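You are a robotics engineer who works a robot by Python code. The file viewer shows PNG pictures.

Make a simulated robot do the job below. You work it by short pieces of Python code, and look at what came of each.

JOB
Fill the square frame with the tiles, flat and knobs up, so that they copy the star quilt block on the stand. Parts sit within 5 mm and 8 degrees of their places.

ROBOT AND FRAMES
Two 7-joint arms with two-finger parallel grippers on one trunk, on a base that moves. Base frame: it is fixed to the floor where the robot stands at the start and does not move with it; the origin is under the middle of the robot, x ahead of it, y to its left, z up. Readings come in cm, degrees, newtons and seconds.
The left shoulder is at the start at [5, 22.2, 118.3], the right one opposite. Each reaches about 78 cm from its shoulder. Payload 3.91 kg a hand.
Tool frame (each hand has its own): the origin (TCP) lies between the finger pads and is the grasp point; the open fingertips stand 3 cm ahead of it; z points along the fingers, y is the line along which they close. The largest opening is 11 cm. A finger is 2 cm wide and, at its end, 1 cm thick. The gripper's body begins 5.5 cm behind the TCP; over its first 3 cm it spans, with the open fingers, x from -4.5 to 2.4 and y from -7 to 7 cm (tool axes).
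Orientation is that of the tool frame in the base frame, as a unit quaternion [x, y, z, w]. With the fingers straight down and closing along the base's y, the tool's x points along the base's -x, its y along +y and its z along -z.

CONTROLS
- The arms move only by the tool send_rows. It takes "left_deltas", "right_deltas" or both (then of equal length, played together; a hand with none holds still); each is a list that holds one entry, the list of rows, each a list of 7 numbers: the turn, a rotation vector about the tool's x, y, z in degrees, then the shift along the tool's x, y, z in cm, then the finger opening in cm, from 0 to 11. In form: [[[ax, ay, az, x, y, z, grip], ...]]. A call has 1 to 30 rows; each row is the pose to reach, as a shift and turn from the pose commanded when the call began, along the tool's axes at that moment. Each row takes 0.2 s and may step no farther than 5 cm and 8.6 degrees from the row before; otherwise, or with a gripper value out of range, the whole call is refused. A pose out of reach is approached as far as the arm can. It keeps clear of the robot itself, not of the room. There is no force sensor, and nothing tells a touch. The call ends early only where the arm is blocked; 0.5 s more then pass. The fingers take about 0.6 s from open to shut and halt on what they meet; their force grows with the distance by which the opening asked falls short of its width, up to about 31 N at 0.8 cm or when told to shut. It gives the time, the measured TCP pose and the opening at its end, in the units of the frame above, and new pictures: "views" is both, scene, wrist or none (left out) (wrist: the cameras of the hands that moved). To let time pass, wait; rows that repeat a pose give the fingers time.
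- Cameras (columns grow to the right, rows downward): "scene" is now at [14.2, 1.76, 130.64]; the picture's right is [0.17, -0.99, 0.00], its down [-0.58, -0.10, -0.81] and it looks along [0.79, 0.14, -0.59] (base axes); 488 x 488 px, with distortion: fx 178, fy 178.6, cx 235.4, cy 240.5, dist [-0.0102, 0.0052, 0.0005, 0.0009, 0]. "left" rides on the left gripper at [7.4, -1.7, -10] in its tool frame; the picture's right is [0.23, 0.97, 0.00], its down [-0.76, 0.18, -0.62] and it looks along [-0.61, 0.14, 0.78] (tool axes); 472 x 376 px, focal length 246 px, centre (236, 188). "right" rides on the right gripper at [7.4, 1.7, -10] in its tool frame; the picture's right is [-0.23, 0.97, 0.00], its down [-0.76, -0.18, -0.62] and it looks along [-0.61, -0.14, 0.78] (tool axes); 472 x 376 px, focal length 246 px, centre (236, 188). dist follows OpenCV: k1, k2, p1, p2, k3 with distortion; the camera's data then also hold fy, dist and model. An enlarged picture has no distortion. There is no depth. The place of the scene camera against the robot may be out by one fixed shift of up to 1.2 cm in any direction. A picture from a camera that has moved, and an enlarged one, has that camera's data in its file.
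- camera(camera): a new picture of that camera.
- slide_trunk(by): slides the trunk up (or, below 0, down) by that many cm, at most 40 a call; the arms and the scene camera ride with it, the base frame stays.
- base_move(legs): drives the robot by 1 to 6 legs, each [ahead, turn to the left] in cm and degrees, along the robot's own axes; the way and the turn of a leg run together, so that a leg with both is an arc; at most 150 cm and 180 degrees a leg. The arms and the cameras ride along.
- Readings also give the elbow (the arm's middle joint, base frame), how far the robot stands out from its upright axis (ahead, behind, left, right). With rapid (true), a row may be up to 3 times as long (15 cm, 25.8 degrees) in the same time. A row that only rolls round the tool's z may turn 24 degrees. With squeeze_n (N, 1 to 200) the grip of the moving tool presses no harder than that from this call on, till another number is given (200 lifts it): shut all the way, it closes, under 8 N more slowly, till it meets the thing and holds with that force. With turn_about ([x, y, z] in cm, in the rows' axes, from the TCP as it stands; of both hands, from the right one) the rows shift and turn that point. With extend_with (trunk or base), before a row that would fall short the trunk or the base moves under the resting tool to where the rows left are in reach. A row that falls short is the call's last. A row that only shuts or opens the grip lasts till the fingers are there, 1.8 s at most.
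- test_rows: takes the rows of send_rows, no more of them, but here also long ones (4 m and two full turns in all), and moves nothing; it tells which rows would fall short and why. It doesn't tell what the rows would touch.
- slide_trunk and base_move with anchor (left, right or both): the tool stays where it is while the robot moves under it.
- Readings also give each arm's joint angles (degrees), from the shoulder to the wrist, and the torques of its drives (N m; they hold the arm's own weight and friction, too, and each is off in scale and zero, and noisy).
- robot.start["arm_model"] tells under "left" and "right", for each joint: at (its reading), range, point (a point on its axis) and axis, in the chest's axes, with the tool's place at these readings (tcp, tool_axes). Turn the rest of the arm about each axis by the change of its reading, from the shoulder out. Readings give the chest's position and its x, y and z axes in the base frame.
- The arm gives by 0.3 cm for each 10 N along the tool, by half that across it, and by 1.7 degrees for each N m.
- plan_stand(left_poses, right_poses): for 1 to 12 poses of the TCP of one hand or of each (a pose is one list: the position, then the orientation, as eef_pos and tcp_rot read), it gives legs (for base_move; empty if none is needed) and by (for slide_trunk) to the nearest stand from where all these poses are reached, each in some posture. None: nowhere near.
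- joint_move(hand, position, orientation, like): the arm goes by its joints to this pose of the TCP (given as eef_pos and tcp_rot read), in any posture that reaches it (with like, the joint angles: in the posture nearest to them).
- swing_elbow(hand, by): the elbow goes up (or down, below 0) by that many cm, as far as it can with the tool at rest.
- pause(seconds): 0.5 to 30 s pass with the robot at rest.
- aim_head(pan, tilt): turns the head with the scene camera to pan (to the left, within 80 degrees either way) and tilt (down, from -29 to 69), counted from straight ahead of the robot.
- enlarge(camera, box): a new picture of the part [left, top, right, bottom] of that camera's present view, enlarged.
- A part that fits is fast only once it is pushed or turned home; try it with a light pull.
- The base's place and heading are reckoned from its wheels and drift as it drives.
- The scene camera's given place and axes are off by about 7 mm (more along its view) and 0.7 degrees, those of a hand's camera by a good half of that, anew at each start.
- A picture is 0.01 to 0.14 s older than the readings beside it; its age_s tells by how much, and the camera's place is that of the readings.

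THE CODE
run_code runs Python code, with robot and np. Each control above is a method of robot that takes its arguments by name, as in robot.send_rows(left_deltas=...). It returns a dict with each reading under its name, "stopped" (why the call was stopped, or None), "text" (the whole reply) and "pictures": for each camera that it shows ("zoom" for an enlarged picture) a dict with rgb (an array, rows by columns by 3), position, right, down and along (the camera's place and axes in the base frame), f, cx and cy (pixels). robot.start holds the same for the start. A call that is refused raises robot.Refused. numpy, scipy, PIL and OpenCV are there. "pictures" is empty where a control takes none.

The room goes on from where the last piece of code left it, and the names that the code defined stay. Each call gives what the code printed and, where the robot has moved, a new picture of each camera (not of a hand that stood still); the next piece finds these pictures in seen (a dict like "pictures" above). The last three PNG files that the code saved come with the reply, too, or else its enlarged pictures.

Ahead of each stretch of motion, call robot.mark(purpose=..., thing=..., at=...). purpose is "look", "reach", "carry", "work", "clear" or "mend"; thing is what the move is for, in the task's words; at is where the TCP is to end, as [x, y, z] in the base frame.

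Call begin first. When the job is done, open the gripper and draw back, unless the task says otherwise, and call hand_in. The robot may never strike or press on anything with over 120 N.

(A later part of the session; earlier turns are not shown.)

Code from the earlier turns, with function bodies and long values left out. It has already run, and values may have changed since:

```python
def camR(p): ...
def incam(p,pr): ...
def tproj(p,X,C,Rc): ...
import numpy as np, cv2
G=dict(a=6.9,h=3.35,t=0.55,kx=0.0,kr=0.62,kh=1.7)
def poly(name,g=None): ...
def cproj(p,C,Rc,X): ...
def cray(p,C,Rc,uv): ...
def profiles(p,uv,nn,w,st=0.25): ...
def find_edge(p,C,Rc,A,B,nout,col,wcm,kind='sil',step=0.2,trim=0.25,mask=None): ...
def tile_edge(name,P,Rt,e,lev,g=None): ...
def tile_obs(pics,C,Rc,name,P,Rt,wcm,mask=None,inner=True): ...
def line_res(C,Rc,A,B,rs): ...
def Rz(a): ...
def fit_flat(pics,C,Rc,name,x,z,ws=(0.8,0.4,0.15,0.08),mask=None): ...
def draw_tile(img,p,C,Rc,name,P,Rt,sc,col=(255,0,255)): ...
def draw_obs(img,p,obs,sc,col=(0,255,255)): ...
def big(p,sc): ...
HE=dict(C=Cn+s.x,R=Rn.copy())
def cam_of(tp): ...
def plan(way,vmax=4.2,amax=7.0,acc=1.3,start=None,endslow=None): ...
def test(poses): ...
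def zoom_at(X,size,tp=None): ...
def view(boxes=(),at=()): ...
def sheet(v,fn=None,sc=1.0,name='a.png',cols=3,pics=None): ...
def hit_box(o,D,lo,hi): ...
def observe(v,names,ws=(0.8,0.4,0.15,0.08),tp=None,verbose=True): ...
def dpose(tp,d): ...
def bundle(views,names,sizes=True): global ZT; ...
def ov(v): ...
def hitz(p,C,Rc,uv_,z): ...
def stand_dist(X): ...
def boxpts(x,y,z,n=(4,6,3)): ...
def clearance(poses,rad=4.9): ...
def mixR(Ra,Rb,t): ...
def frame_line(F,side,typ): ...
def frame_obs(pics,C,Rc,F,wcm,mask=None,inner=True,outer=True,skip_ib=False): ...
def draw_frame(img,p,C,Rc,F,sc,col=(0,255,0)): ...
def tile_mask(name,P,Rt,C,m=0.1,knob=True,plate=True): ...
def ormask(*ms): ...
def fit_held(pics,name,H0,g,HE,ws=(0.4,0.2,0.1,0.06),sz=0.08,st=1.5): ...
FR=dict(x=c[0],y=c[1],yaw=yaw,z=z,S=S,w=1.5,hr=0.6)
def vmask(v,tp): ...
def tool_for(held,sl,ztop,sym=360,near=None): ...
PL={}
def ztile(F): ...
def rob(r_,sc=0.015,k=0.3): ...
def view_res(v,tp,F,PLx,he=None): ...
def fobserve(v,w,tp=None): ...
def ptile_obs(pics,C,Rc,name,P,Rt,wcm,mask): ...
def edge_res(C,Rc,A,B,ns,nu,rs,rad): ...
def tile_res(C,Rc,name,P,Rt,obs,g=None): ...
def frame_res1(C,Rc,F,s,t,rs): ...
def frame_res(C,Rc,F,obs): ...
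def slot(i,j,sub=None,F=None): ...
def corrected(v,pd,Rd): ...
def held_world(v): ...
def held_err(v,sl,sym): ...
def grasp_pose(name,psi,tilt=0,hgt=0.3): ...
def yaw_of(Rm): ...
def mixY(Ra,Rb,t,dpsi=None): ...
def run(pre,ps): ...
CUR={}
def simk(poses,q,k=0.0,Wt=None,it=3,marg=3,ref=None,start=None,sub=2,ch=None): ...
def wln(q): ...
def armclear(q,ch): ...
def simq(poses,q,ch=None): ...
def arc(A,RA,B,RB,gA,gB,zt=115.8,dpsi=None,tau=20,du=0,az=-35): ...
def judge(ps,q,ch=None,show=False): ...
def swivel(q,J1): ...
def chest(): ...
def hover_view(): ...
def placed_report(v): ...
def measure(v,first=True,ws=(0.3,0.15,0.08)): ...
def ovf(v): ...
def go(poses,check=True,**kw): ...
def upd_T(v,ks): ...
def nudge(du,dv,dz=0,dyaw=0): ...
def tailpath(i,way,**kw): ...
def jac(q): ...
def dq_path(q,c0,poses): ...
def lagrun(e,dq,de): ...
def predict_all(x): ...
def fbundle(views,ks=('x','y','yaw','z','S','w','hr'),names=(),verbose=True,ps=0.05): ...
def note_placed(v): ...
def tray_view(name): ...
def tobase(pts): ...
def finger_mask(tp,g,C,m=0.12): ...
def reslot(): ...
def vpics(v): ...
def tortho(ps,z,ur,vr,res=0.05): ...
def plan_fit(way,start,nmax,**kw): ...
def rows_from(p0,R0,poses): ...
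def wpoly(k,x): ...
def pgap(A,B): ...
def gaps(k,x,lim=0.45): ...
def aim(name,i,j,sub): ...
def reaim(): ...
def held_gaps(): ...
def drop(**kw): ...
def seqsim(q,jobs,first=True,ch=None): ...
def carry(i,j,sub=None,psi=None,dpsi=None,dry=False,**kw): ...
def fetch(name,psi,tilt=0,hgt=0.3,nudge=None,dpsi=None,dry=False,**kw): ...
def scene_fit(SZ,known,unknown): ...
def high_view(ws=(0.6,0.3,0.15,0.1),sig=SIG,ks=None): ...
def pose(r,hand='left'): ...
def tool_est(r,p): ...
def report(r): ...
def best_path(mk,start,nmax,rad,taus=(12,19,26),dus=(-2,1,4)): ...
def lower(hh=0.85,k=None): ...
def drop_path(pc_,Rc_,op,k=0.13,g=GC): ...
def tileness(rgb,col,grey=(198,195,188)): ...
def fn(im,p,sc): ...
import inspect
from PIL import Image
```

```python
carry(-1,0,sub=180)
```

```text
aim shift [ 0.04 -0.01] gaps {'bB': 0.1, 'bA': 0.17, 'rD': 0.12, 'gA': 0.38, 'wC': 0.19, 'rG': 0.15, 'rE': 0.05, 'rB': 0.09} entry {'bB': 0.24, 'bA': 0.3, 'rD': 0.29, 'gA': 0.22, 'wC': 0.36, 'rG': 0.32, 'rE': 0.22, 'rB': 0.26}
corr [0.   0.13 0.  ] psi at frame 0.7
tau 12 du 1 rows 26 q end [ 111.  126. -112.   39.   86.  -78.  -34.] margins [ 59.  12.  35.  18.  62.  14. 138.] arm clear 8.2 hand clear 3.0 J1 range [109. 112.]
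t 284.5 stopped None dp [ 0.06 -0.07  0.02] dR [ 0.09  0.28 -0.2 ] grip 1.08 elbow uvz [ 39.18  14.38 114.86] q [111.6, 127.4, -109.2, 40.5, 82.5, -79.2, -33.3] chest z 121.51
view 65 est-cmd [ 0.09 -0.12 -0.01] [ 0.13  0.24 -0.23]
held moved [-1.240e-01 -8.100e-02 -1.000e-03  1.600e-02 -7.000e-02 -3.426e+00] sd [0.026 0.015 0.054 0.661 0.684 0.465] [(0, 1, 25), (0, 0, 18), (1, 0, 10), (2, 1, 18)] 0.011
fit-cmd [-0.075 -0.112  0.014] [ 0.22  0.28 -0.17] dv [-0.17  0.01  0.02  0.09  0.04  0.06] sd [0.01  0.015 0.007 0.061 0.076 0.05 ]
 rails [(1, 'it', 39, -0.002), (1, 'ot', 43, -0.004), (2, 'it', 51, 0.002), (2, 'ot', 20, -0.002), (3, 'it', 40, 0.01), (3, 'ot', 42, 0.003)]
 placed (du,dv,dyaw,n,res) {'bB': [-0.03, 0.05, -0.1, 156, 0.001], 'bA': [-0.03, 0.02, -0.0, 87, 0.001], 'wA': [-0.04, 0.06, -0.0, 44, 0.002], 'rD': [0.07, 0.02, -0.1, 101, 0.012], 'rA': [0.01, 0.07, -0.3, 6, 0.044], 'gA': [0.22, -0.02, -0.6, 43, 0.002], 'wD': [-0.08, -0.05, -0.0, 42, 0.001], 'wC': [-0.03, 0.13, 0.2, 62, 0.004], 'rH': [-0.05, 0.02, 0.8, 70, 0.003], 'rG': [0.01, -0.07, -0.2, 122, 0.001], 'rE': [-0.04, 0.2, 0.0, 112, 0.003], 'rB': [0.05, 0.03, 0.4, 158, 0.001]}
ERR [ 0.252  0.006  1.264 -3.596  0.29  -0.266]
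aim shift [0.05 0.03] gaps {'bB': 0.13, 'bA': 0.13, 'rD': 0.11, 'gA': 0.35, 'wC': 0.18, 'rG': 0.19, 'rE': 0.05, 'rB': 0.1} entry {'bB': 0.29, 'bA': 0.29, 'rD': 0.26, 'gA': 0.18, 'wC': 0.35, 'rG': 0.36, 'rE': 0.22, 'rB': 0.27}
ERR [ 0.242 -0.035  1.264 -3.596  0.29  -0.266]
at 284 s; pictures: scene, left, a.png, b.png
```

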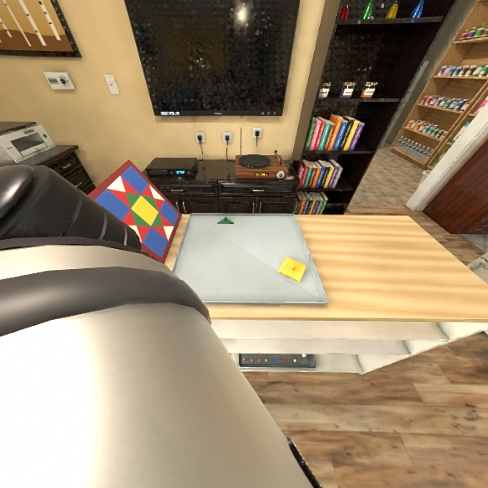

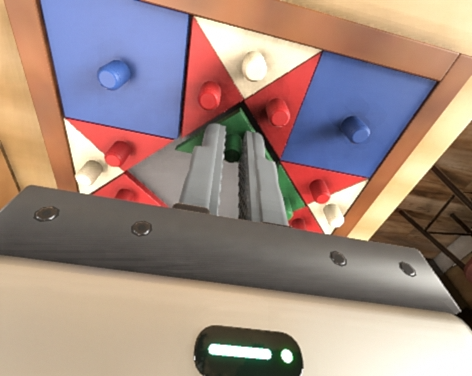

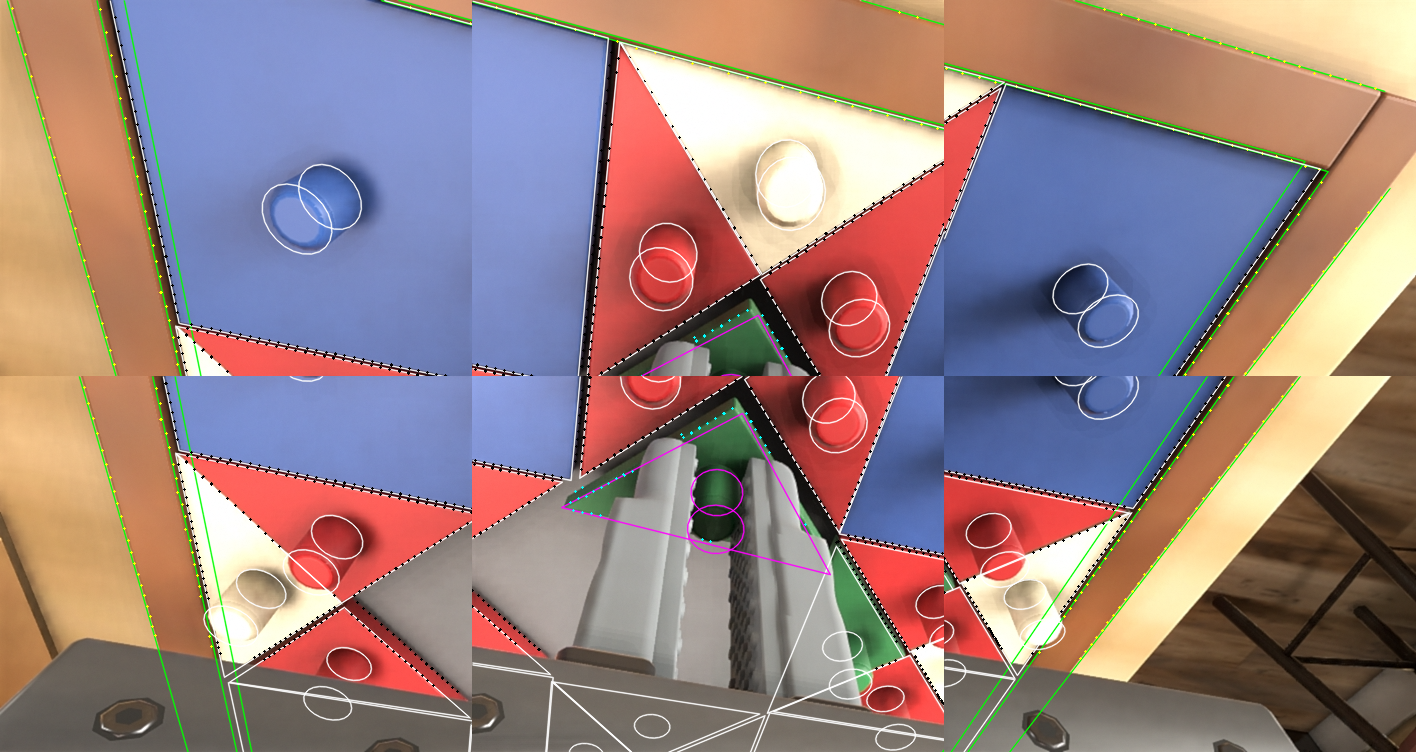

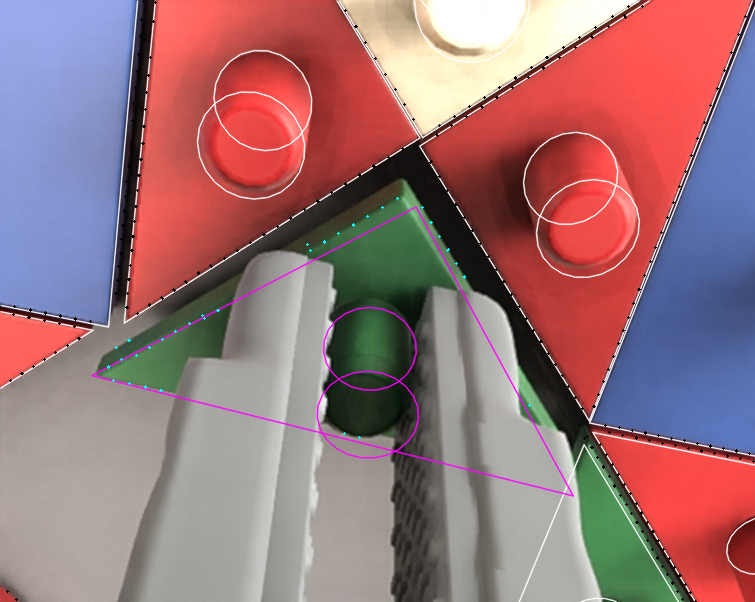

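```python
def refit(ws=(0.06,0.05),H0=None):
    v=CUR['v']; k=CUR['name']
    Hn,x,sd,hobs,res=fit_held(v['z'],k,CUR['held'] if H0 is None else H0,v['r']['left_gripper_width'],HE,ws=ws,sz=0.03,st=0.3)
    print(x.round(3),sd.round(3),[(e,l,len(r_)) for e,l,r_ in hobs],np.median(np.abs(res)))
    v['held']=(k,Hn); v['hobs']=hobs
    reaim(); sheet(v,ovf(v),1.6,pics=[v['z'][6]],name='a.png')
refit()
Image.fromarray(CUR['v']['z'][6]['rgb']).resize((944,752),Image.LANCZOS).save('b.png')
```

```text
[-0.027 -0.036 -0.002 -0.019 -0.034 -0.627] [0.022 0.019 0.03  0.299 0.298 0.347] [(0, 1, 5), (0, 0, 25), (1, 0, 12), (2, 1, 28)] 0.0027366840539920292
aim shift [0.05 0.03] gaps {'bB': 0.13, 'bA': 0.13, 'rD': 0.11, 'gA': 0.35, 'wC': 0.18, 'rG': 0.19, 'rE': 0.05, 'rB': 0.1} entry {'bB': 0.29, 'bA': 0.29, 'rD': 0.26, 'gA': 0.18, 'wC': 0.35, 'rG': 0.36, 'rE': 0.22, 'rB': 0.27}
ERR [ 0.145 -0.079  1.262 -0.797  0.253 -0.298]
at 284 s; pictures: a.png, b.png
```

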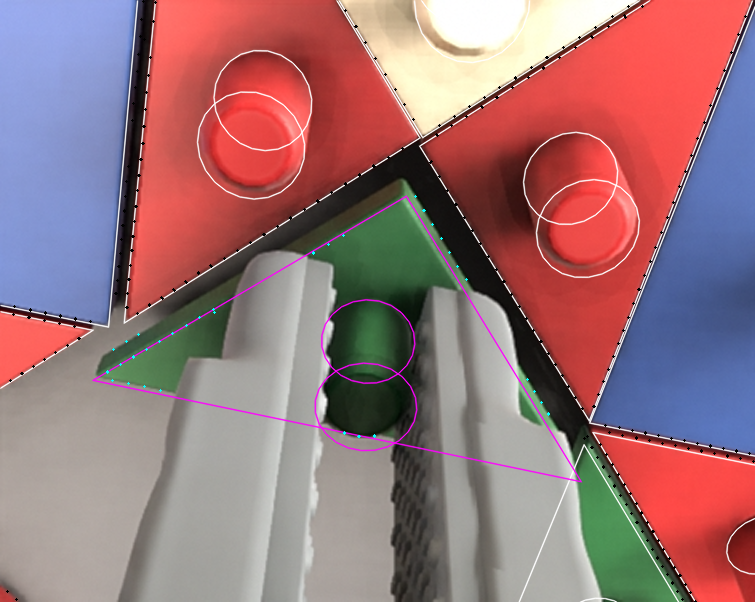

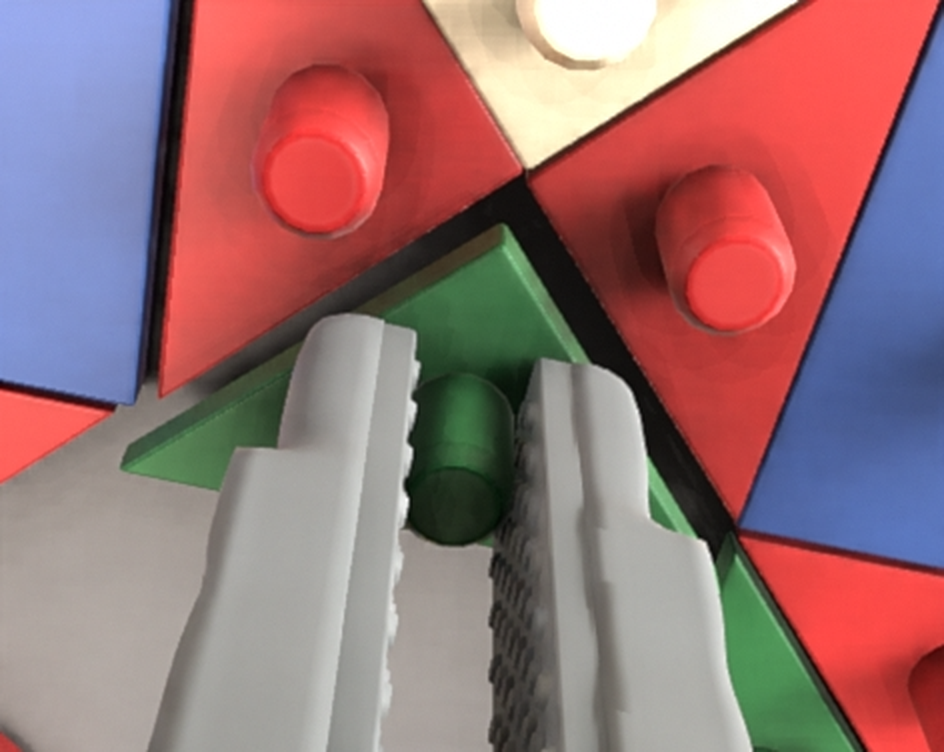

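```python
drop(dz=-0.03,extra=(-0.06,0.02,0))
```

```text
drop [-0.24  0.06 -1.29] [-0.23 -0.32  0.8 ]
t 285.7 stopped None dp [ 0.23 -0.2   0.09] dR [ 0.19 -0.23 -0.18] grip 1.08 elbow uvz [ 39.46  13.73 113.93] q [114.2, 127.2, -110.8, 38.1, 82.3, -77.8, -34.1] chest z 121.52
view 66 est-cmd [ 0.23 -0.22  0.06] [ 0.15 -0.22 -0.19]
held moved [ 0.044 -0.07  -0.     0.004 -0.004  0.113] sd [0.027 0.06  0.02  0.3   0.3   0.588] [(0, 0, 16), (1, 0, 16)] 0.0073
fit-cmd [ 0.153 -0.113  0.124] [ 0.25 -0.18 -0.11] dv [-0.08  0.1   0.07  0.1   0.04  0.08] sd [0.01  0.015 0.008 0.062 0.08  0.056]
 rails [(1, 'it', 37, -0.0), (1, 'ot', 36, -0.005), (2, 'it', 49, 0.0), (2, 'ot', 19, -0.0), (3, 'it', 37, 0.01), (3, 'ot', 31, 0.004)]
 placed (du,dv,dyaw,n,res) {'bB': [-0.04, 0.04, -0.1, 125, 0.001], 'bA': [-0.03, 0.02, -0.0, 86, 0.001], 'wA': [-0.04, 0.06, -0.1, 32, 0.001], 'rD': [0.07, 0.02, -0.1, 96, 0.01], 'gA': [0.23, -0.03, -0.6, 35, 0.001], 'wD': [-0.08, -0.05, -0.0, 32, 0.001], 'wC': [-0.03, 0.12, 0.2, 68, 0.003], 'rH': [-0.05, 0.01, 0.5, 33, 0.005], 'rG': [0.0, -0.07, -0.2, 103, 0.001], 'rE': [-0.04, 0.19, 0.1, 89, 0.002], 'rB': [0.04, 0.03, 0.3, 147, 0.002]}
ERR [ 0.142  0.029  0.08   0.172 -0.459  0.082]
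gaps now {'bB': 0.25, 'bA': 0.19, 'rD': 0.16, 'gA': 0.23, 'wC': 0.26, 'rG': 0.33, 'rE': 0.18, 'rB': 0.18}
at 286 s; pictures: scene, left, a.png
```

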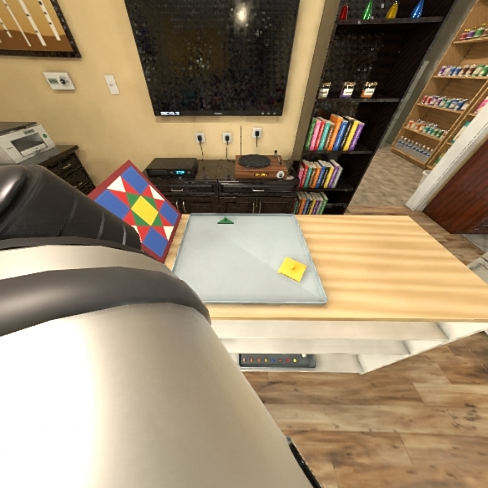

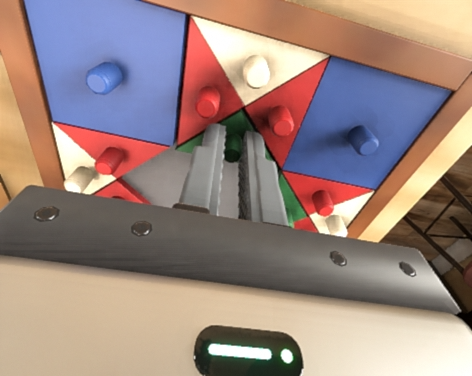

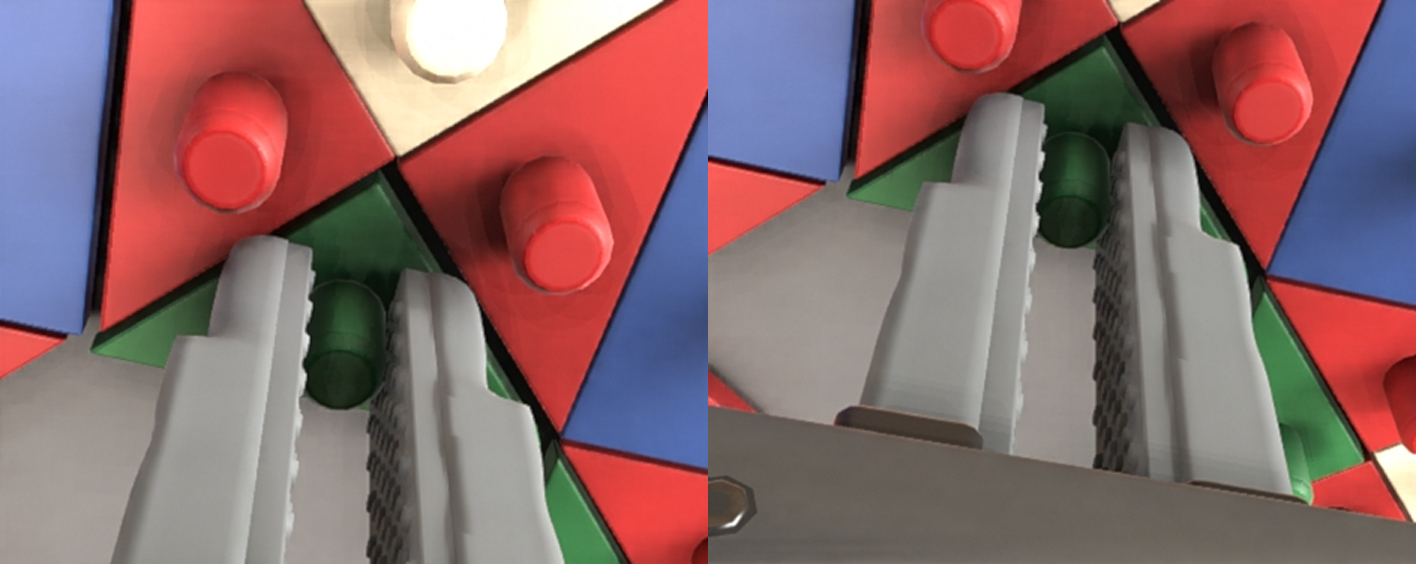

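```python
v=CUR['v']; v['held']=('gC',CUR['held']); print(held_err(v,CUR['sl'],CUR['sym'])); held_gaps()
```

```text
[ 0.186 -0.04   0.08   0.059 -0.463  0.077]
gaps now {'bB': 0.23, 'bA': 0.27, 'rD': 0.24, 'gA': 0.21, 'wC': 0.34, 'rG': 0.31, 'rE': 0.16, 'rB': 0.26}
at 286 s; pictures: none, as the robot has not moved
```

```python
nudge(-0.27,0.03,-0.09); held_gaps()
```

```text
t 286.2 stopped None dp [ 0.36 -0.13  0.26] dR [ 0.35 -0.55 -0.07] grip 1.08 elbow uvz [ 38.98  14.01 114.16] q [113.8, 127.9, -110.5, 39.4, 82.2, -77.7, -33.6] chest z 121.52
view 67 est-cmd [ 0.38 -0.16  0.21] [ 0.33 -0.49 -0.13]
held moved [ 0.027 -0.159 -0.    -0.021  0.012 -0.309] sd [0.028 0.027 0.02  0.299 0.3   0.365] [(0, 1, 27), (0, 0, 4), (1, 0, 14)] 0.0035
fit-cmd [ 0.296 -0.157  0.207] [ 0.37 -0.43 -0.11] dv [-0.08  0.   -0.    0.04  0.05  0.02] sd [0.01  0.015 0.008 0.061 0.08  0.058]
 rails [(1, 'it', 37, -0.001), (1, 'ot', 37, -0.004), (2, 'it', 48, -0.002), (3, 'it', 38, 0.01), (3, 'ot', 32, 0.002)]
 placed (du,dv,dyaw,n,res) {'bB': [-0.03, 0.04, -0.0, 122, 0.001], 'bA': [-0.03, 0.02, 0.0, 87, 0.001], 'wA': [-0.03, 0.07, -0.1, 30, 0.001], 'rD': [0.07, 0.02, -0.1, 96, 0.01], 'gA': [0.24, -0.02, -0.6, 34, 0.001], 'wD': [-0.07, -0.05, -0.0, 31, 0.001], 'wC': [-0.03, 0.12, 0.2, 71, 0.004], 'rH': [-0.05, 0.01, 0.5, 32, 0.005], 'rG': [0.01, -0.07, -0.2, 101, 0.001], 'rE': [-0.04, 0.19, 0.1, 87, 0.002], 'rB': [0.05, 0.03, 0.4, 122, 0.001]}
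ERR [ 0.033  0.075  0.073 -0.248 -0.745  0.004]
gaps now {'bB': 0.21, 'bA': 0.1, 'rD': 0.07, 'gA': 0.32, 'wC': 0.15, 'rG': 0.26, 'rE': 0.12, 'rB': 0.06}
at 286 s; pictures: scene, a.png
```

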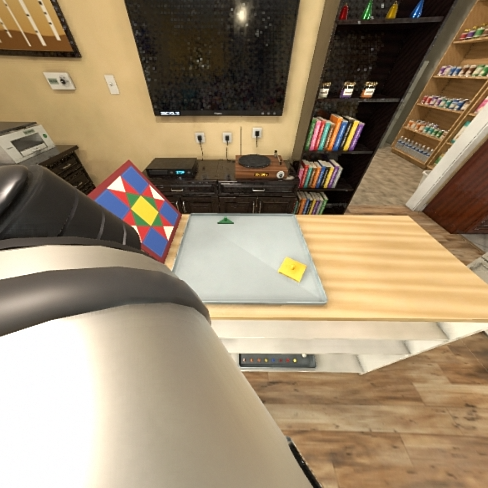

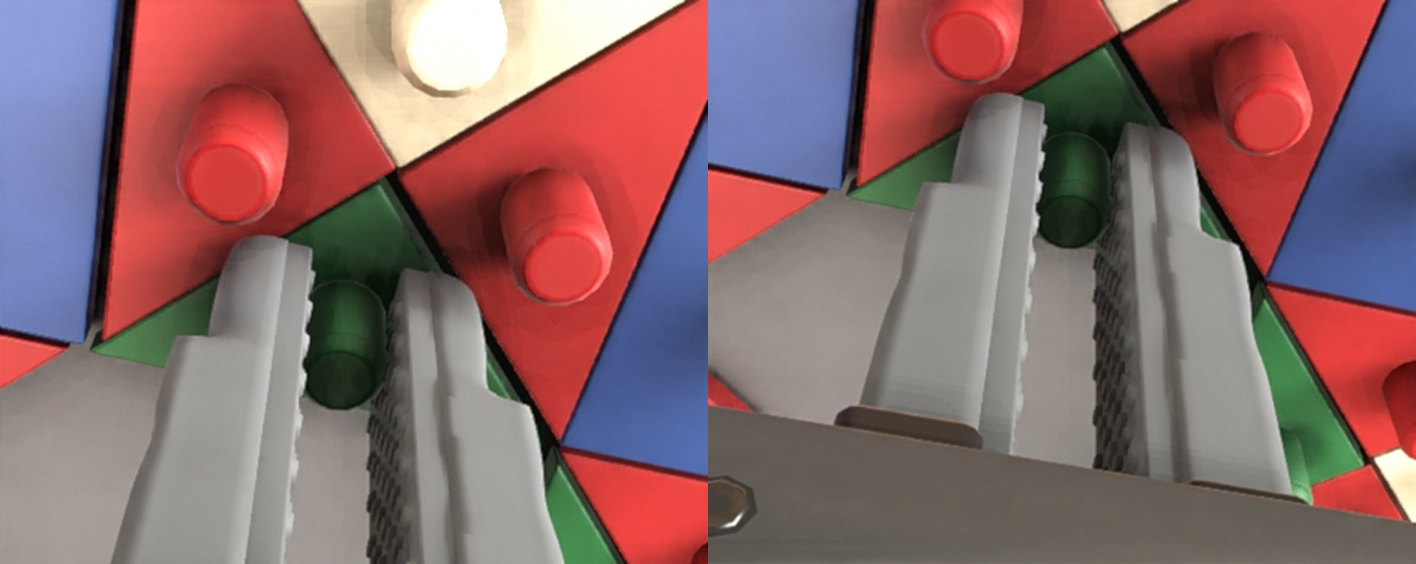

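```python
v=CUR['v']; v['held']=('gC',CUR['held']); print(held_err(v,CUR['sl'],CUR['sym'])); held_gaps()
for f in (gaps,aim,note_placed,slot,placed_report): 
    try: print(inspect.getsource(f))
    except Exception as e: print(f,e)
print(FR)
```

```text
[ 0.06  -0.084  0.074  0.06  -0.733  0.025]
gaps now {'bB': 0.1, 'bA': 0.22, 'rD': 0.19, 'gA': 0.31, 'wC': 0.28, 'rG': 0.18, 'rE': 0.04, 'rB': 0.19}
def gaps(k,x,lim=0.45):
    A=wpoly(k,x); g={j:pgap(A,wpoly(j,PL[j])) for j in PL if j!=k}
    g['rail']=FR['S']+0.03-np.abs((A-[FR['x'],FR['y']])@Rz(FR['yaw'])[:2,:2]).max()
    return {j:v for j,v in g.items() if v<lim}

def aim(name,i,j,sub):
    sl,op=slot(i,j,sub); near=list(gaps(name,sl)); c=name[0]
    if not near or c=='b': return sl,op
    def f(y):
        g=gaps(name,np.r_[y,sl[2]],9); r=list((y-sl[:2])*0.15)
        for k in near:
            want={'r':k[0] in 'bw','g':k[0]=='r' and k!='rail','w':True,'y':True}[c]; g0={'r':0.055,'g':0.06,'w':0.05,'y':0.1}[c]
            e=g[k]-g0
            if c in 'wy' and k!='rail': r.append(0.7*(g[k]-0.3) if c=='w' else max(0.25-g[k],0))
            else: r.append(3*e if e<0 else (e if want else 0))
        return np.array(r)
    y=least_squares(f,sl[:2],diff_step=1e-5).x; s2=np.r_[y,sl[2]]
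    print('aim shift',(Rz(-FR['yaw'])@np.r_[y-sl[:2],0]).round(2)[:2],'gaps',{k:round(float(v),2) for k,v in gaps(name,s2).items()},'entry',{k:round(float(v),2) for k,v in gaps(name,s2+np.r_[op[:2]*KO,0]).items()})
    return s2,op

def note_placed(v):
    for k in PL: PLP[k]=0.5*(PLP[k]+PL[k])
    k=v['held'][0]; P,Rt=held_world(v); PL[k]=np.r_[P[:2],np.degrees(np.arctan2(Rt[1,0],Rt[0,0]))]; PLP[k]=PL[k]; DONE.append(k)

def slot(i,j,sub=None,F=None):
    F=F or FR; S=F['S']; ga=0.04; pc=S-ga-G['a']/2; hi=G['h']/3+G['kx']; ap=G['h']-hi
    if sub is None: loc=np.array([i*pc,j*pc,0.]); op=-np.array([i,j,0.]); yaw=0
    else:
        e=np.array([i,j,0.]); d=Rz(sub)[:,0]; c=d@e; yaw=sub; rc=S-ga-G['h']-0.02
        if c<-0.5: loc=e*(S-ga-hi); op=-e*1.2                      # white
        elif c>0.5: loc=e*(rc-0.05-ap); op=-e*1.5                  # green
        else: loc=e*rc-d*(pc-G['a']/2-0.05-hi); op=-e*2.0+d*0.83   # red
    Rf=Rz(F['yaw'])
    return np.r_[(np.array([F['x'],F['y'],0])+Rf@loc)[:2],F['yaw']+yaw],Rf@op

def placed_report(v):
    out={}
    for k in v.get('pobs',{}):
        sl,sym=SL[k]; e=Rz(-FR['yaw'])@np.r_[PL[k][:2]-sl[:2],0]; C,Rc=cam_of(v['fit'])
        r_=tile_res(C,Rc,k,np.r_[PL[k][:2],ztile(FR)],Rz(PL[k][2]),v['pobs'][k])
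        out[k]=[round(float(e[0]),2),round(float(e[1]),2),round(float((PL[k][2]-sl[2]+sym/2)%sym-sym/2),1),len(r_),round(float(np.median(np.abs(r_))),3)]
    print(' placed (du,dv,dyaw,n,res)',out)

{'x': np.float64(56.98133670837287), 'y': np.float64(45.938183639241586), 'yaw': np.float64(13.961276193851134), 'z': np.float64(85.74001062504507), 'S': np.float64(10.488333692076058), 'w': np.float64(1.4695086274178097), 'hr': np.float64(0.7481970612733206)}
at 286 s; pictures: none, as the robot has not moved
```

```python
print(G)
def loc(P): return (np.asarray(P)[...,:2]-[FR['x'],FR['y']])@Rz(FR['yaw'])[:2,:2]
P,Rt=held_world(CUR['v']); xg=np.r_[P[:2],np.degrees(np.arctan2(Rt[1,0],Rt[0,0]))]
print('gC',loc(wpoly('gC',xg)).round(2).tolist())
for k in PL: print(k,loc(wpoly(k,PL[k])).round(2).tolist())
print('y',loc(wpoly('y',slot(0,0)[0])).round(2).tolist())
print('gD',loc(wpoly('gD',slot(0,-1,-90)[0])).round(2).tolist())
```

```text
{'a': 6.91, 'h': 3.394, 't': 0.54, 'kx': 0.275, 'kr': 0.6, 'kh': 1.6}
gC [[-6.87, -0.05], [-3.47, -3.44], [-3.48, 3.34]]
bB [[-3.57, -10.41], [-3.56, -3.5], [-10.47, -3.49], [-10.48, -10.4]]
bC [[10.42, -10.42], [10.41, -3.51], [3.5, -3.51], [3.51, -10.42]]
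bD [[10.48, 10.52], [3.57, 10.52], [3.57, 3.61], [10.48, 3.61]]
bA [[-3.57, 3.56], [-3.57, 10.47], [-10.48, 10.47], [-10.48, 3.56]]
wA [[-0.03, 7.12], [3.36, 10.51], [-3.43, 10.52]]
rD [[-0.02, 7.05], [-3.41, 10.45], [-3.42, 3.67]]
rA [[0.1, 7.11], [3.48, 3.7], [3.51, 10.49]]
wB [[7.13, 0.07], [10.51, -3.34], [10.53, 3.45]]
rC [[7.08, -0.15], [3.7, -3.55], [10.49, -3.53]]
rF [[7.13, 0.09], [10.53, 3.48], [3.74, 3.48]]
gA [[0.26, 6.96], [-3.17, 3.6], [3.62, 3.53]]
gB [[7.09, -0.1], [3.69, 3.29], [3.7, -3.5]]
wD [[-0.07, -7.11], [-3.47, -10.5], [3.32, -10.5]]
wC [[-7.09, 0.13], [-10.49, 3.51], [-10.47, -3.28]]
rH [[0.05, -7.04], [3.47, -10.4], [3.41, -3.62]]
rG [[-0.08, -7.11], [-3.47, -3.7], [-3.49, -10.49]]
rE [[-7.08, 0.1], [-10.47, -3.3], [-3.68, -3.29]]
rB [[-6.97, 0.12], [-3.6, 3.54], [-10.39, 3.49]]
y [[3.45, 3.45], [-3.45, 3.45], [-3.45, -3.45], [3.45, -3.45]]
gD [[-0.0, -6.98], [3.39, -3.59], [-3.39, -3.59]]
at 286 s; pictures: none, as the robot has not moved
```

```python
nudge(-0.08,0.0,0.13); v=CUR['v']; v['held']=('gC',CUR['held']); print(held_err(v,CUR['sl'],CUR['sym'])); held_gaps()
```

```text
t 286.8 stopped None dp [ 0.21 -0.1   0.08] dR [ 0.24 -0.57 -0.07] grip 1.08 elbow uvz [ 38.84  14.03 114.02] q [113.5, 128.3, -110.2, 40.0, 82.3, -77.7, -33.4] chest z 121.51
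view 68 est-cmd [ 0.23 -0.13  0.03] [ 0.21 -0.57 -0.1 ]
held moved [ 0.014 -0.    -0.    -0.    -0.    -0.457] sd [0.034 0.4   0.02  0.3   0.3   0.735] [(1, 0, 16)] 0.0064
fit-cmd [ 0.249 -0.133  0.082] [ 0.24 -0.54 -0.08] dv [ 0.02 -0.    0.05  0.02  0.03  0.02] sd [0.009 0.016 0.008 0.071 0.079 0.056]
 rails [(1, 'it', 38, -0.001), (1, 'ot', 36, -0.004), (2, 'it', 53, -0.001), (3, 'it', 38, 0.013), (3, 'ot', 31, -0.001)]
 placed (du,dv,dyaw,n,res) {'bB': [-0.03, 0.05, -0.1, 89, 0.001], 'bA': [-0.03, 0.03, 0.0, 86, 0.001], 'wA': [-0.04, 0.07, -0.1, 30, 0.001], 'rD': [0.07, 0.03, -0.1, 93, 0.011], 'gA': [0.23, -0.02, -0.6, 34, 0.002], 'wD': [-0.07, -0.05, -0.0, 30, 0.001], 'wC': [-0.04, 0.14, 0.1, 74, 0.004], 'rH': [-0.05, 0.02, 0.4, 29, 0.003], 'rG': [0.01, -0.06, -0.2, 97, 0.002], 'rE': [0.01, 0.08, -0.0, 85, 0.002], 'rB': [0.05, 0.04, 0.4, 131, 0.001]}
ERR [-0.07  -0.058  0.079 -0.365 -0.805  0.178]
[-0.056 -0.058  0.079  0.092 -0.805  0.178]
gaps now {'bB': 0.08, 'bA': 0.19, 'rD': 0.17, 'gA': 0.42, 'wC': 0.2, 'rG': 0.12, 'rE': 0.02, 'rB': 0.11}
at 287 s; pictures: scene, a.png
```

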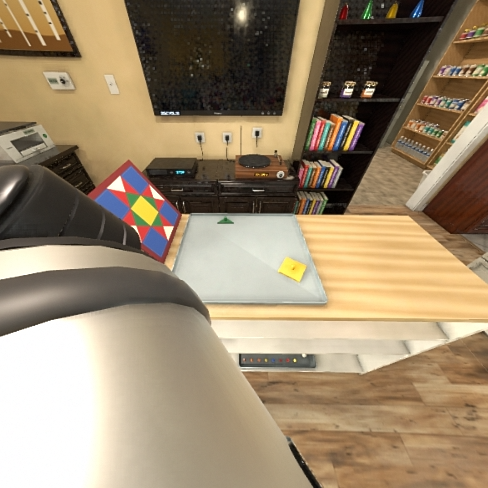

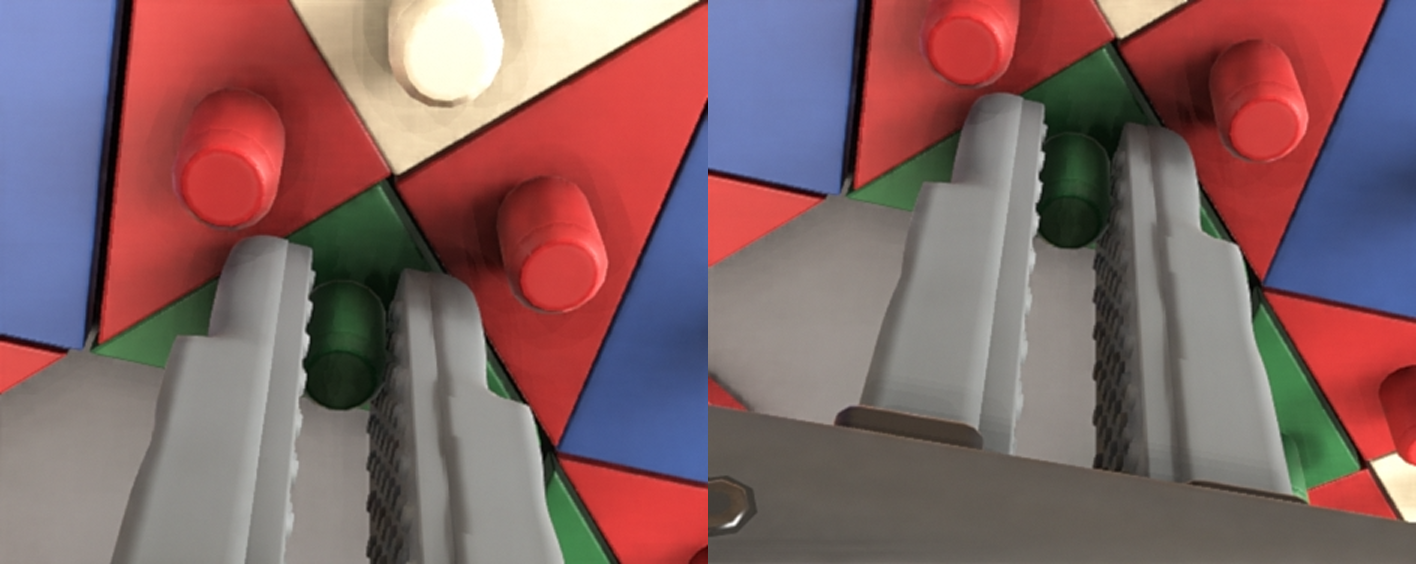

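```python
fetch('gD',0.9,dry=True)
```

```text
tau 26 du -2 rows 26 q end [ 67.  68. -85.  60.  91. -71.  42.] margins [ 58.  17.  38.  38.  66.  18. 126.] arm clear 8.5 hand clear 4.3 J1 range [61. 67.]
every row is in reach
at 287 s; pictures: scene
```

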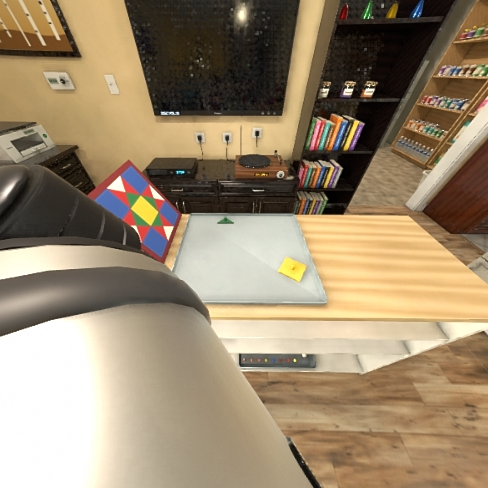

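```python
fetch('gD',0.9)
```

```text
tau 26 du -2 rows 26 q end [ 67.  68. -85.  60.  91. -71.  42.] margins [ 58.  17.  38.  38.  66.  18. 126.] arm clear 8.5 hand clear 4.3 J1 range [61. 67.]
t 292.8 stopped None dp [-0.1   0.14 -0.03] dR [-0.01  0.11  0.08] grip 2.52 elbow uvz [ 57.71  -5.38 117.17] q [67.7, 68.5, -87.1, 60.1, 92.1, -70.5, 42.2] chest z 121.6
view 69 est-cmd [ 0.03  0.11 -0.09] [ 0.01  0.16 -0.  ]
dv [ 0.   -0.02  0.01 -0.   -0.01 -0.  ] {'gD': [-0.01, 0.07, 0.08]}
tile in tool [ 0.035 -0.013  3.225]
at 293 s; pictures: scene, left, a.png
```

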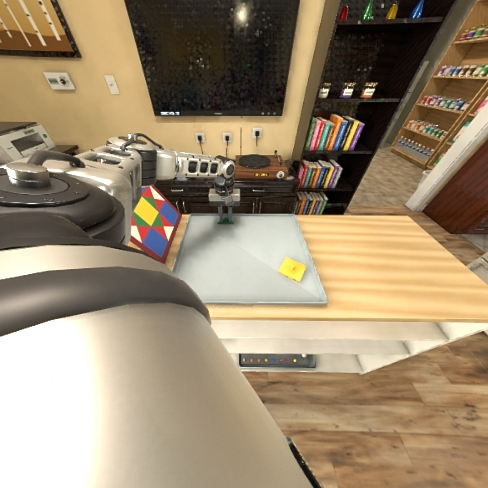

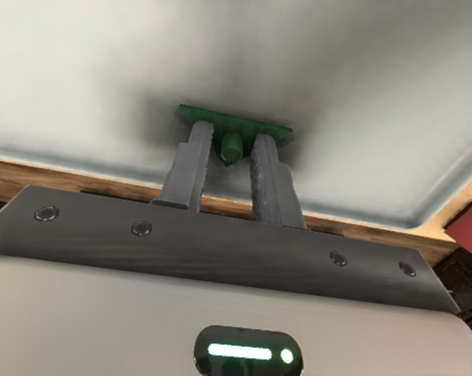

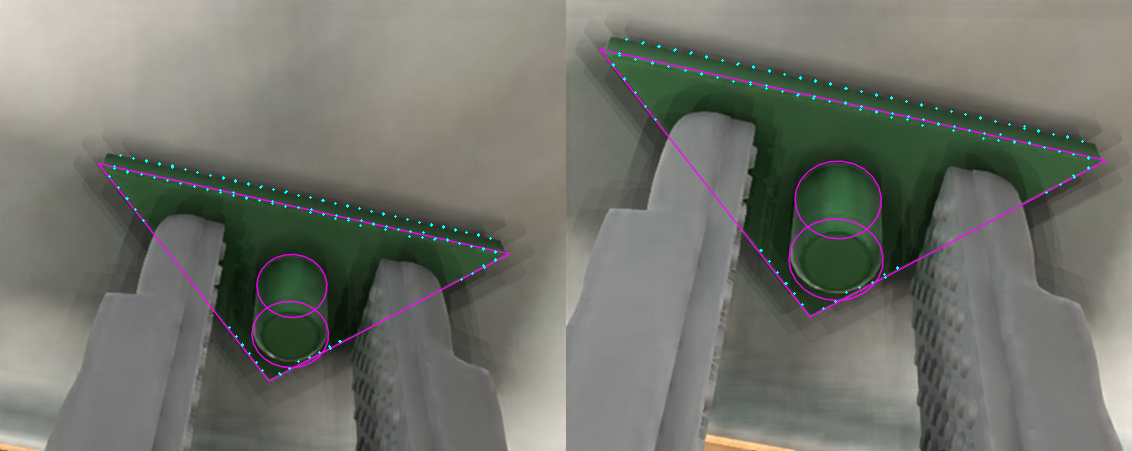

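```python
carry(0,-1,sub=-90,dry=True)
```

```text
aim shift [-0.01  0.02] gaps {'bB': 0.16, 'bC': 0.12, 'rC': 0.21, 'gB': 0.32, 'wD': 0.14, 'rH': 0.05, 'rG': 0.13, 'rE': 0.16, 'gC': 0.18} entry {'bB': 0.23, 'bC': 0.21, 'rC': 0.37, 'gB': 0.32, 'wD': 0.31, 'rH': 0.22, 'rG': 0.3, 'rE': 0.22, 'gC': 0.18}
corr [ 0.   -0.01  0.  ] psi at frame -89.4
tau 19 du 4 rows 25 q end [ 115.  123. -113.   44.   81.  -80. -114.] margins [55. 24. 34. 40. 72. 13. 58.] arm clear 4.7 hand clear 3.0 J1 range [112. 115.]
every row is in reach
at 293 s; pictures: scene
```

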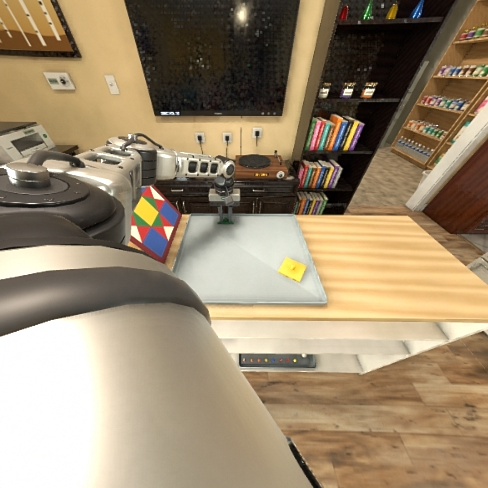

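```python
carry(0,-1,sub=-90)
```

```text
aim shift [-0.01  0.02] gaps {'bB': 0.16, 'bC': 0.12, 'rC': 0.21, 'gB': 0.32, 'wD': 0.14, 'rH': 0.05, 'rG': 0.13, 'rE': 0.16, 'gC': 0.18} entry {'bB': 0.23, 'bC': 0.21, 'rC': 0.37, 'gB': 0.32, 'wD': 0.31, 'rH': 0.22, 'rG': 0.3, 'rE': 0.22, 'gC': 0.18}
corr [ 0.   -0.01  0.  ] psi at frame -89.4
tau 19 du 4 rows 25 q end [ 115.  123. -113.   44.   81.  -80. -114.] margins [55. 24. 34. 40. 72. 13. 58.] arm clear 4.7 hand clear 3.0 J1 range [112. 115.]
t 299.1 stopped None dp [-0.11 -0.02 -0.23] dR [-0.01  0.19  0.04] grip 1.08 elbow uvz [ 41.57  13.09 115.08] q [113.7, 122.8, -114.9, 44.5, 84.2, -77.8, -114.0] chest z 121.67
view 70 est-cmd [-0.06 -0.03 -0.34] [-0.03  0.17  0.1 ]
held moved [-0.007 -0.005 -0.005  0.004  0.231 -0.131] sd [0.016 0.014 0.037 0.69  0.618 0.308] [(0, 0, 16), (1, 1, 93), (1, 0, 93), (2, 0, 26)] 0.002
fit-cmd [-0.071  0.028 -0.187] [-0.03  0.21  0.16] dv [-0.01  0.06  0.16 -0.    0.04  0.06] sd [0.017 0.018 0.009 0.077 0.073 0.066]
 rails [(0, 'it', 40, -0.006), (0, 'ot', 39, -0.004), (2, 'it', 38, -0.002), (2, 'ot', 37, -0.007), (3, 'it', 51, 0.007)]
 placed (du,dv,dyaw,n,res) {'bB': [-0.03, 0.0, -0.1, 134, 0.004], 'bC': [-0.04, 0.0, 0.1, 64, 0.001], 'wB': [0.05, 0.06, -0.0, 54, 0.001], 'rC': [0.05, -0.04, 0.1, 97, 0.001], 'rF': [0.09, -0.04, 0.1, 35, 0.003], 'gB': [0.14, -0.13, 0.1, 142, 0.004], 'wD': [-0.07, -0.05, -0.0, 7, 0.025], 'wC': [-0.05, 0.22, 0.0, 33, 0.004], 'rH': [-0.06, 0.01, 0.6, 19, 0.005], 'rG': [0.0, -0.08, -0.1, 73, 0.004], 'rE': [-0.04, 0.06, -0.6, 109, 0.002], 'gC': [-0.09, 0.06, 0.1, 60, 0.003]}
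ERR [-0.079  0.292  1.059  0.029  0.208 -0.248]
aim shift [-0.05 -0.01] gaps {'bB': 0.12, 'bC': 0.16, 'rC': 0.2, 'gB': 0.39, 'wD': 0.09, 'rH': 0.05, 'rG': 0.11, 'rE': 0.13, 'gC': 0.27} entry {'bB': 0.22, 'bC': 0.24, 'rC': 0.37, 'gB': 0.39, 'wD': 0.26, 'rH': 0.22, 'rG': 0.28, 'rE': 0.25, 'gC': 0.23}
ERR [-0.035  0.317  1.059  0.029  0.208 -0.248]
at 299 s; pictures: scene, left, a.png, b.png
```

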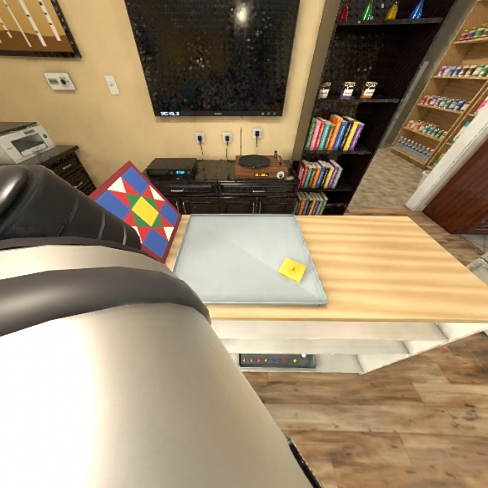

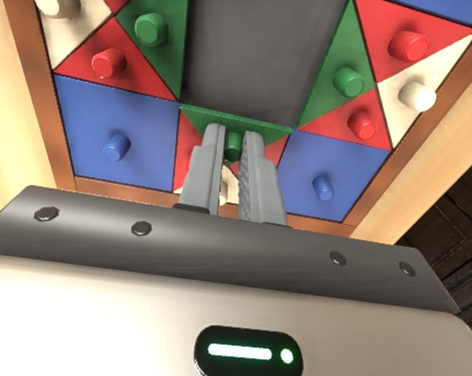

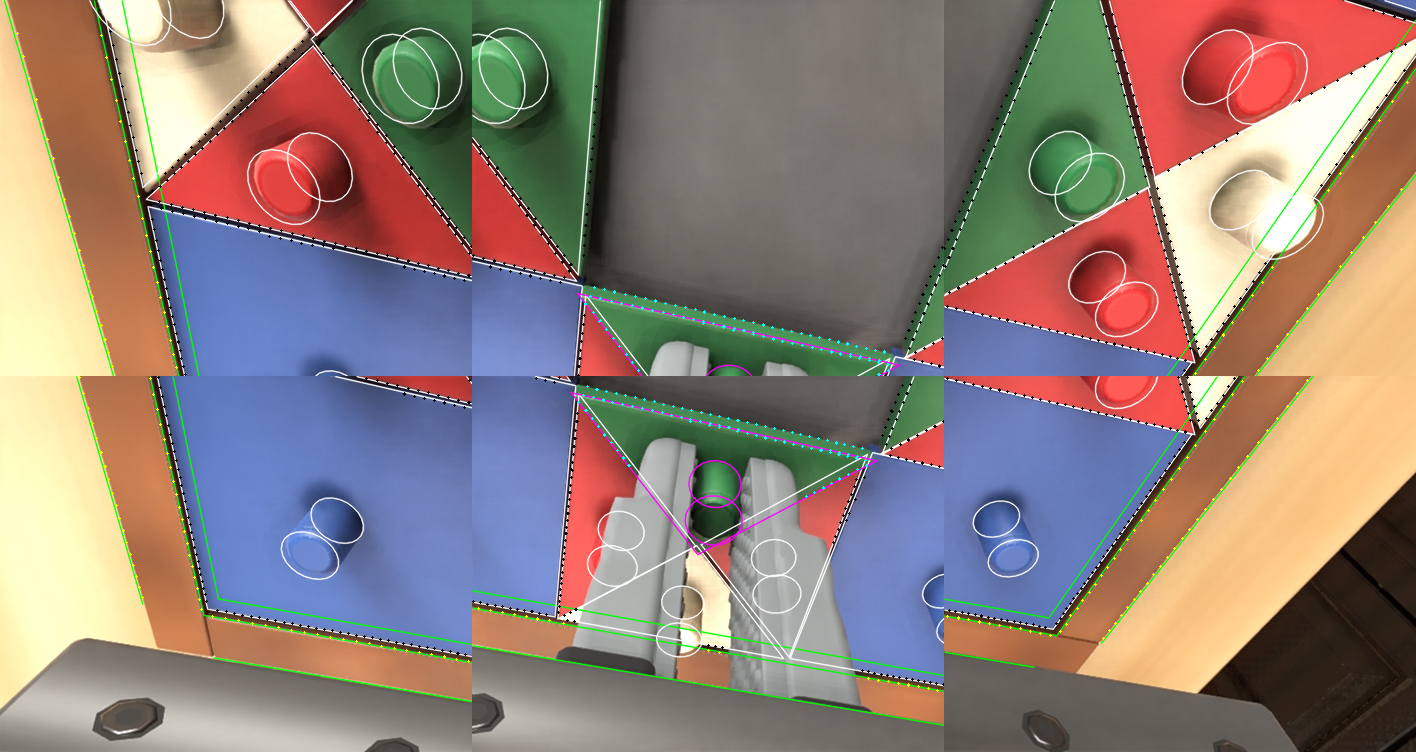

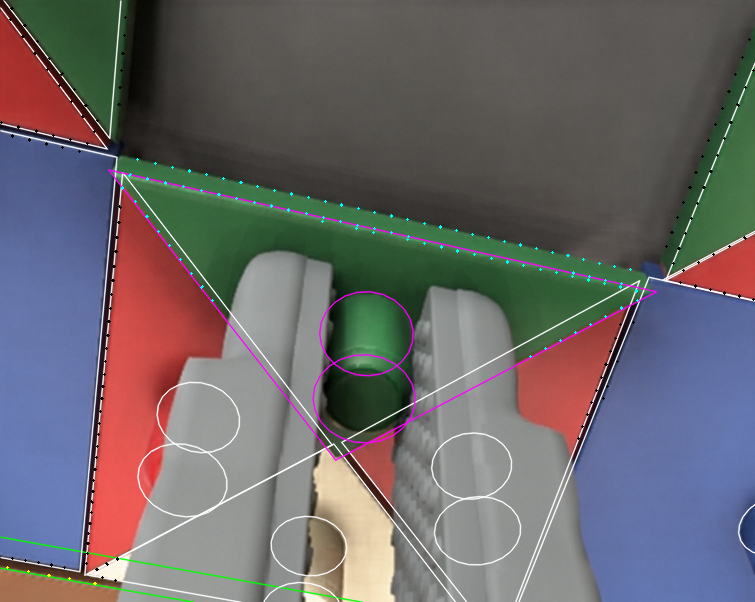

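```python
drop(dz=0.02,extra=(0.02,-0.1,0))
```

```text
drop [ 0.14 -0.38 -1.04] [-0.19 -0.26 -0.03]
t 300.4 stopped None dp [-0.08  0.07  0.06] dR [0.27 0.38 0.23] grip 1.08 elbow uvz [ 41.55  12.78 114.39] q [115.3, 122.8, -116.8, 44.3, 84.0, -76.9, -113.7] chest z 121.67
view 71 est-cmd [-0.07  0.03  0.02] [0.23 0.36 0.15]
held moved [-0.001 -0.008  0.003  0.007  0.003  0.042] sd [0.009 0.012 0.018 0.298 0.289 0.175] [(0, 0, 16), (1, 1, 93), (1, 0, 93), (2, 0, 28)] 0.0014
fit-cmd [-0.069  0.121 -0.027] [0.22 0.39 0.21] dv [ 0.    0.09 -0.05 -0.01  0.04  0.06] sd [0.017 0.017 0.008 0.077 0.072 0.068]
 rails [(0, 'it', 38, -0.006), (0, 'ot', 37, -0.002), (2, 'it', 37, -0.003), (2, 'ot', 29, -0.004), (3, 'it', 49, 0.012)]
 placed (du,dv,dyaw,n,res) {'bB': [-0.04, 0.02, -0.2, 133, 0.004], 'bC': [-0.03, 0.01, 0.1, 67, 0.001], 'wB': [0.06, 0.06, -0.1, 49, 0.001], 'rC': [0.05, -0.03, 0.1, 96, 0.001], 'rF': [0.09, -0.03, 0.0, 26, 0.006], 'gB': [0.13, -0.12, 0.1, 128, 0.003], 'wD': [-0.07, -0.05, -0.0, 5, 0.016], 'wC': [-0.05, 0.25, -0.0, 30, 0.004], 'rH': [-0.05, 0.01, 0.4, 26, 0.002], 'rG': [-0.01, -0.09, -0.2, 75, 0.003], 'rE': [-0.04, 0.07, -0.7, 101, 0.002], 'gC': [0.0, -0.02, 0.1, 36, 0.001]}
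ERR [ 0.029  0.007  0.183  0.096  0.111 -0.292]
gaps now {'bB': 0.15, 'bC': 0.13, 'rC': 0.19, 'gB': 0.36, 'wD': 0.12, 'rH': 0.06, 'rG': 0.14, 'rE': 0.14, 'gC': 0.18}
at 300 s; pictures: scene, left, a.png
```

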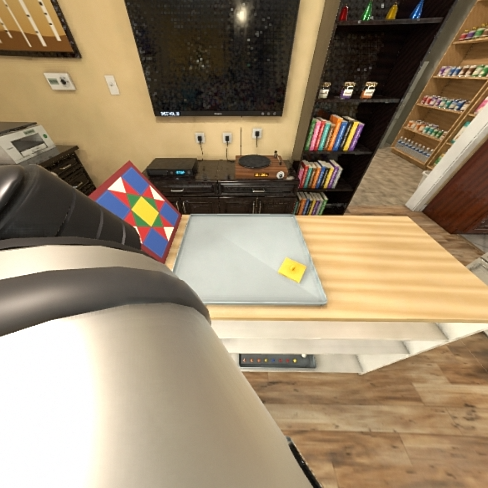

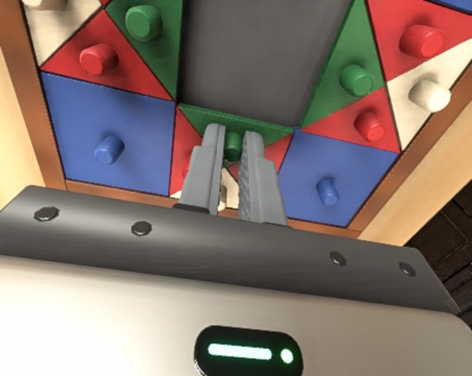

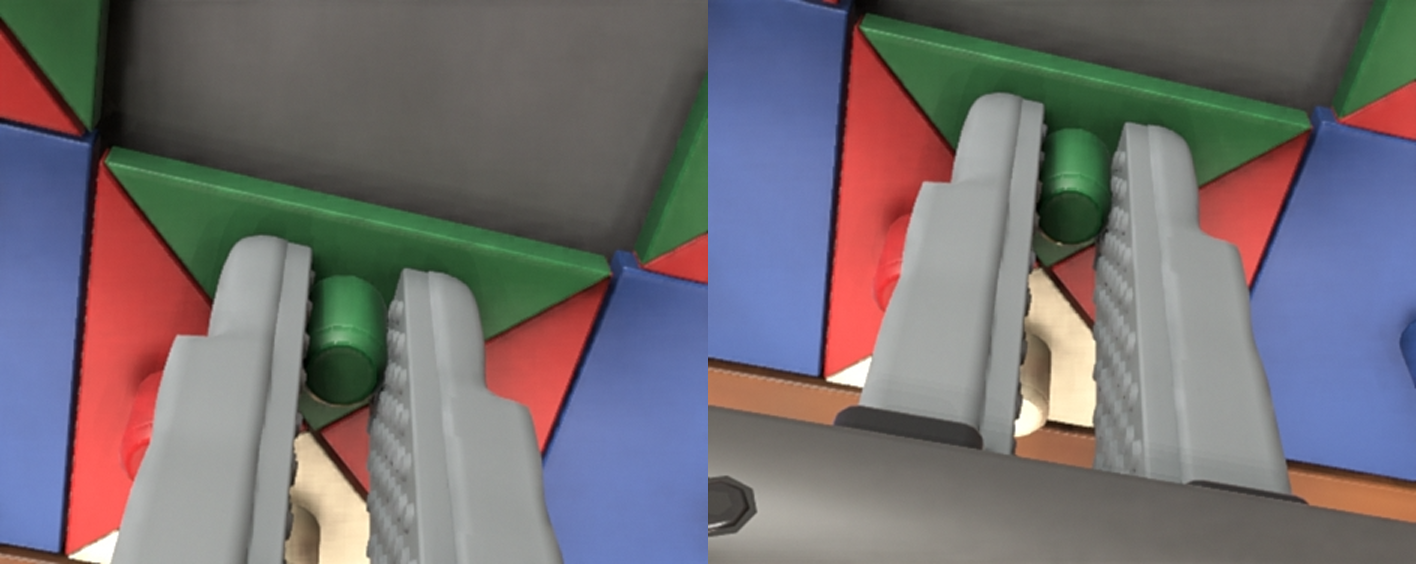

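```python
fetch('y',13,tilt=7,hgt=0.22,nudge=(-0.03,-0.1,-0.2),dry=True)
```

```text
tau 26 du 4 rows 27 q end [ 70.  45. -91.  97.  68. -80. 118.] margins [57. 23. 33. 20. 69. 18. 54.] arm clear 4.6 hand clear 4.6 J1 range [65. 70.]
every row is in reach
at 300 s; pictures: scene
```

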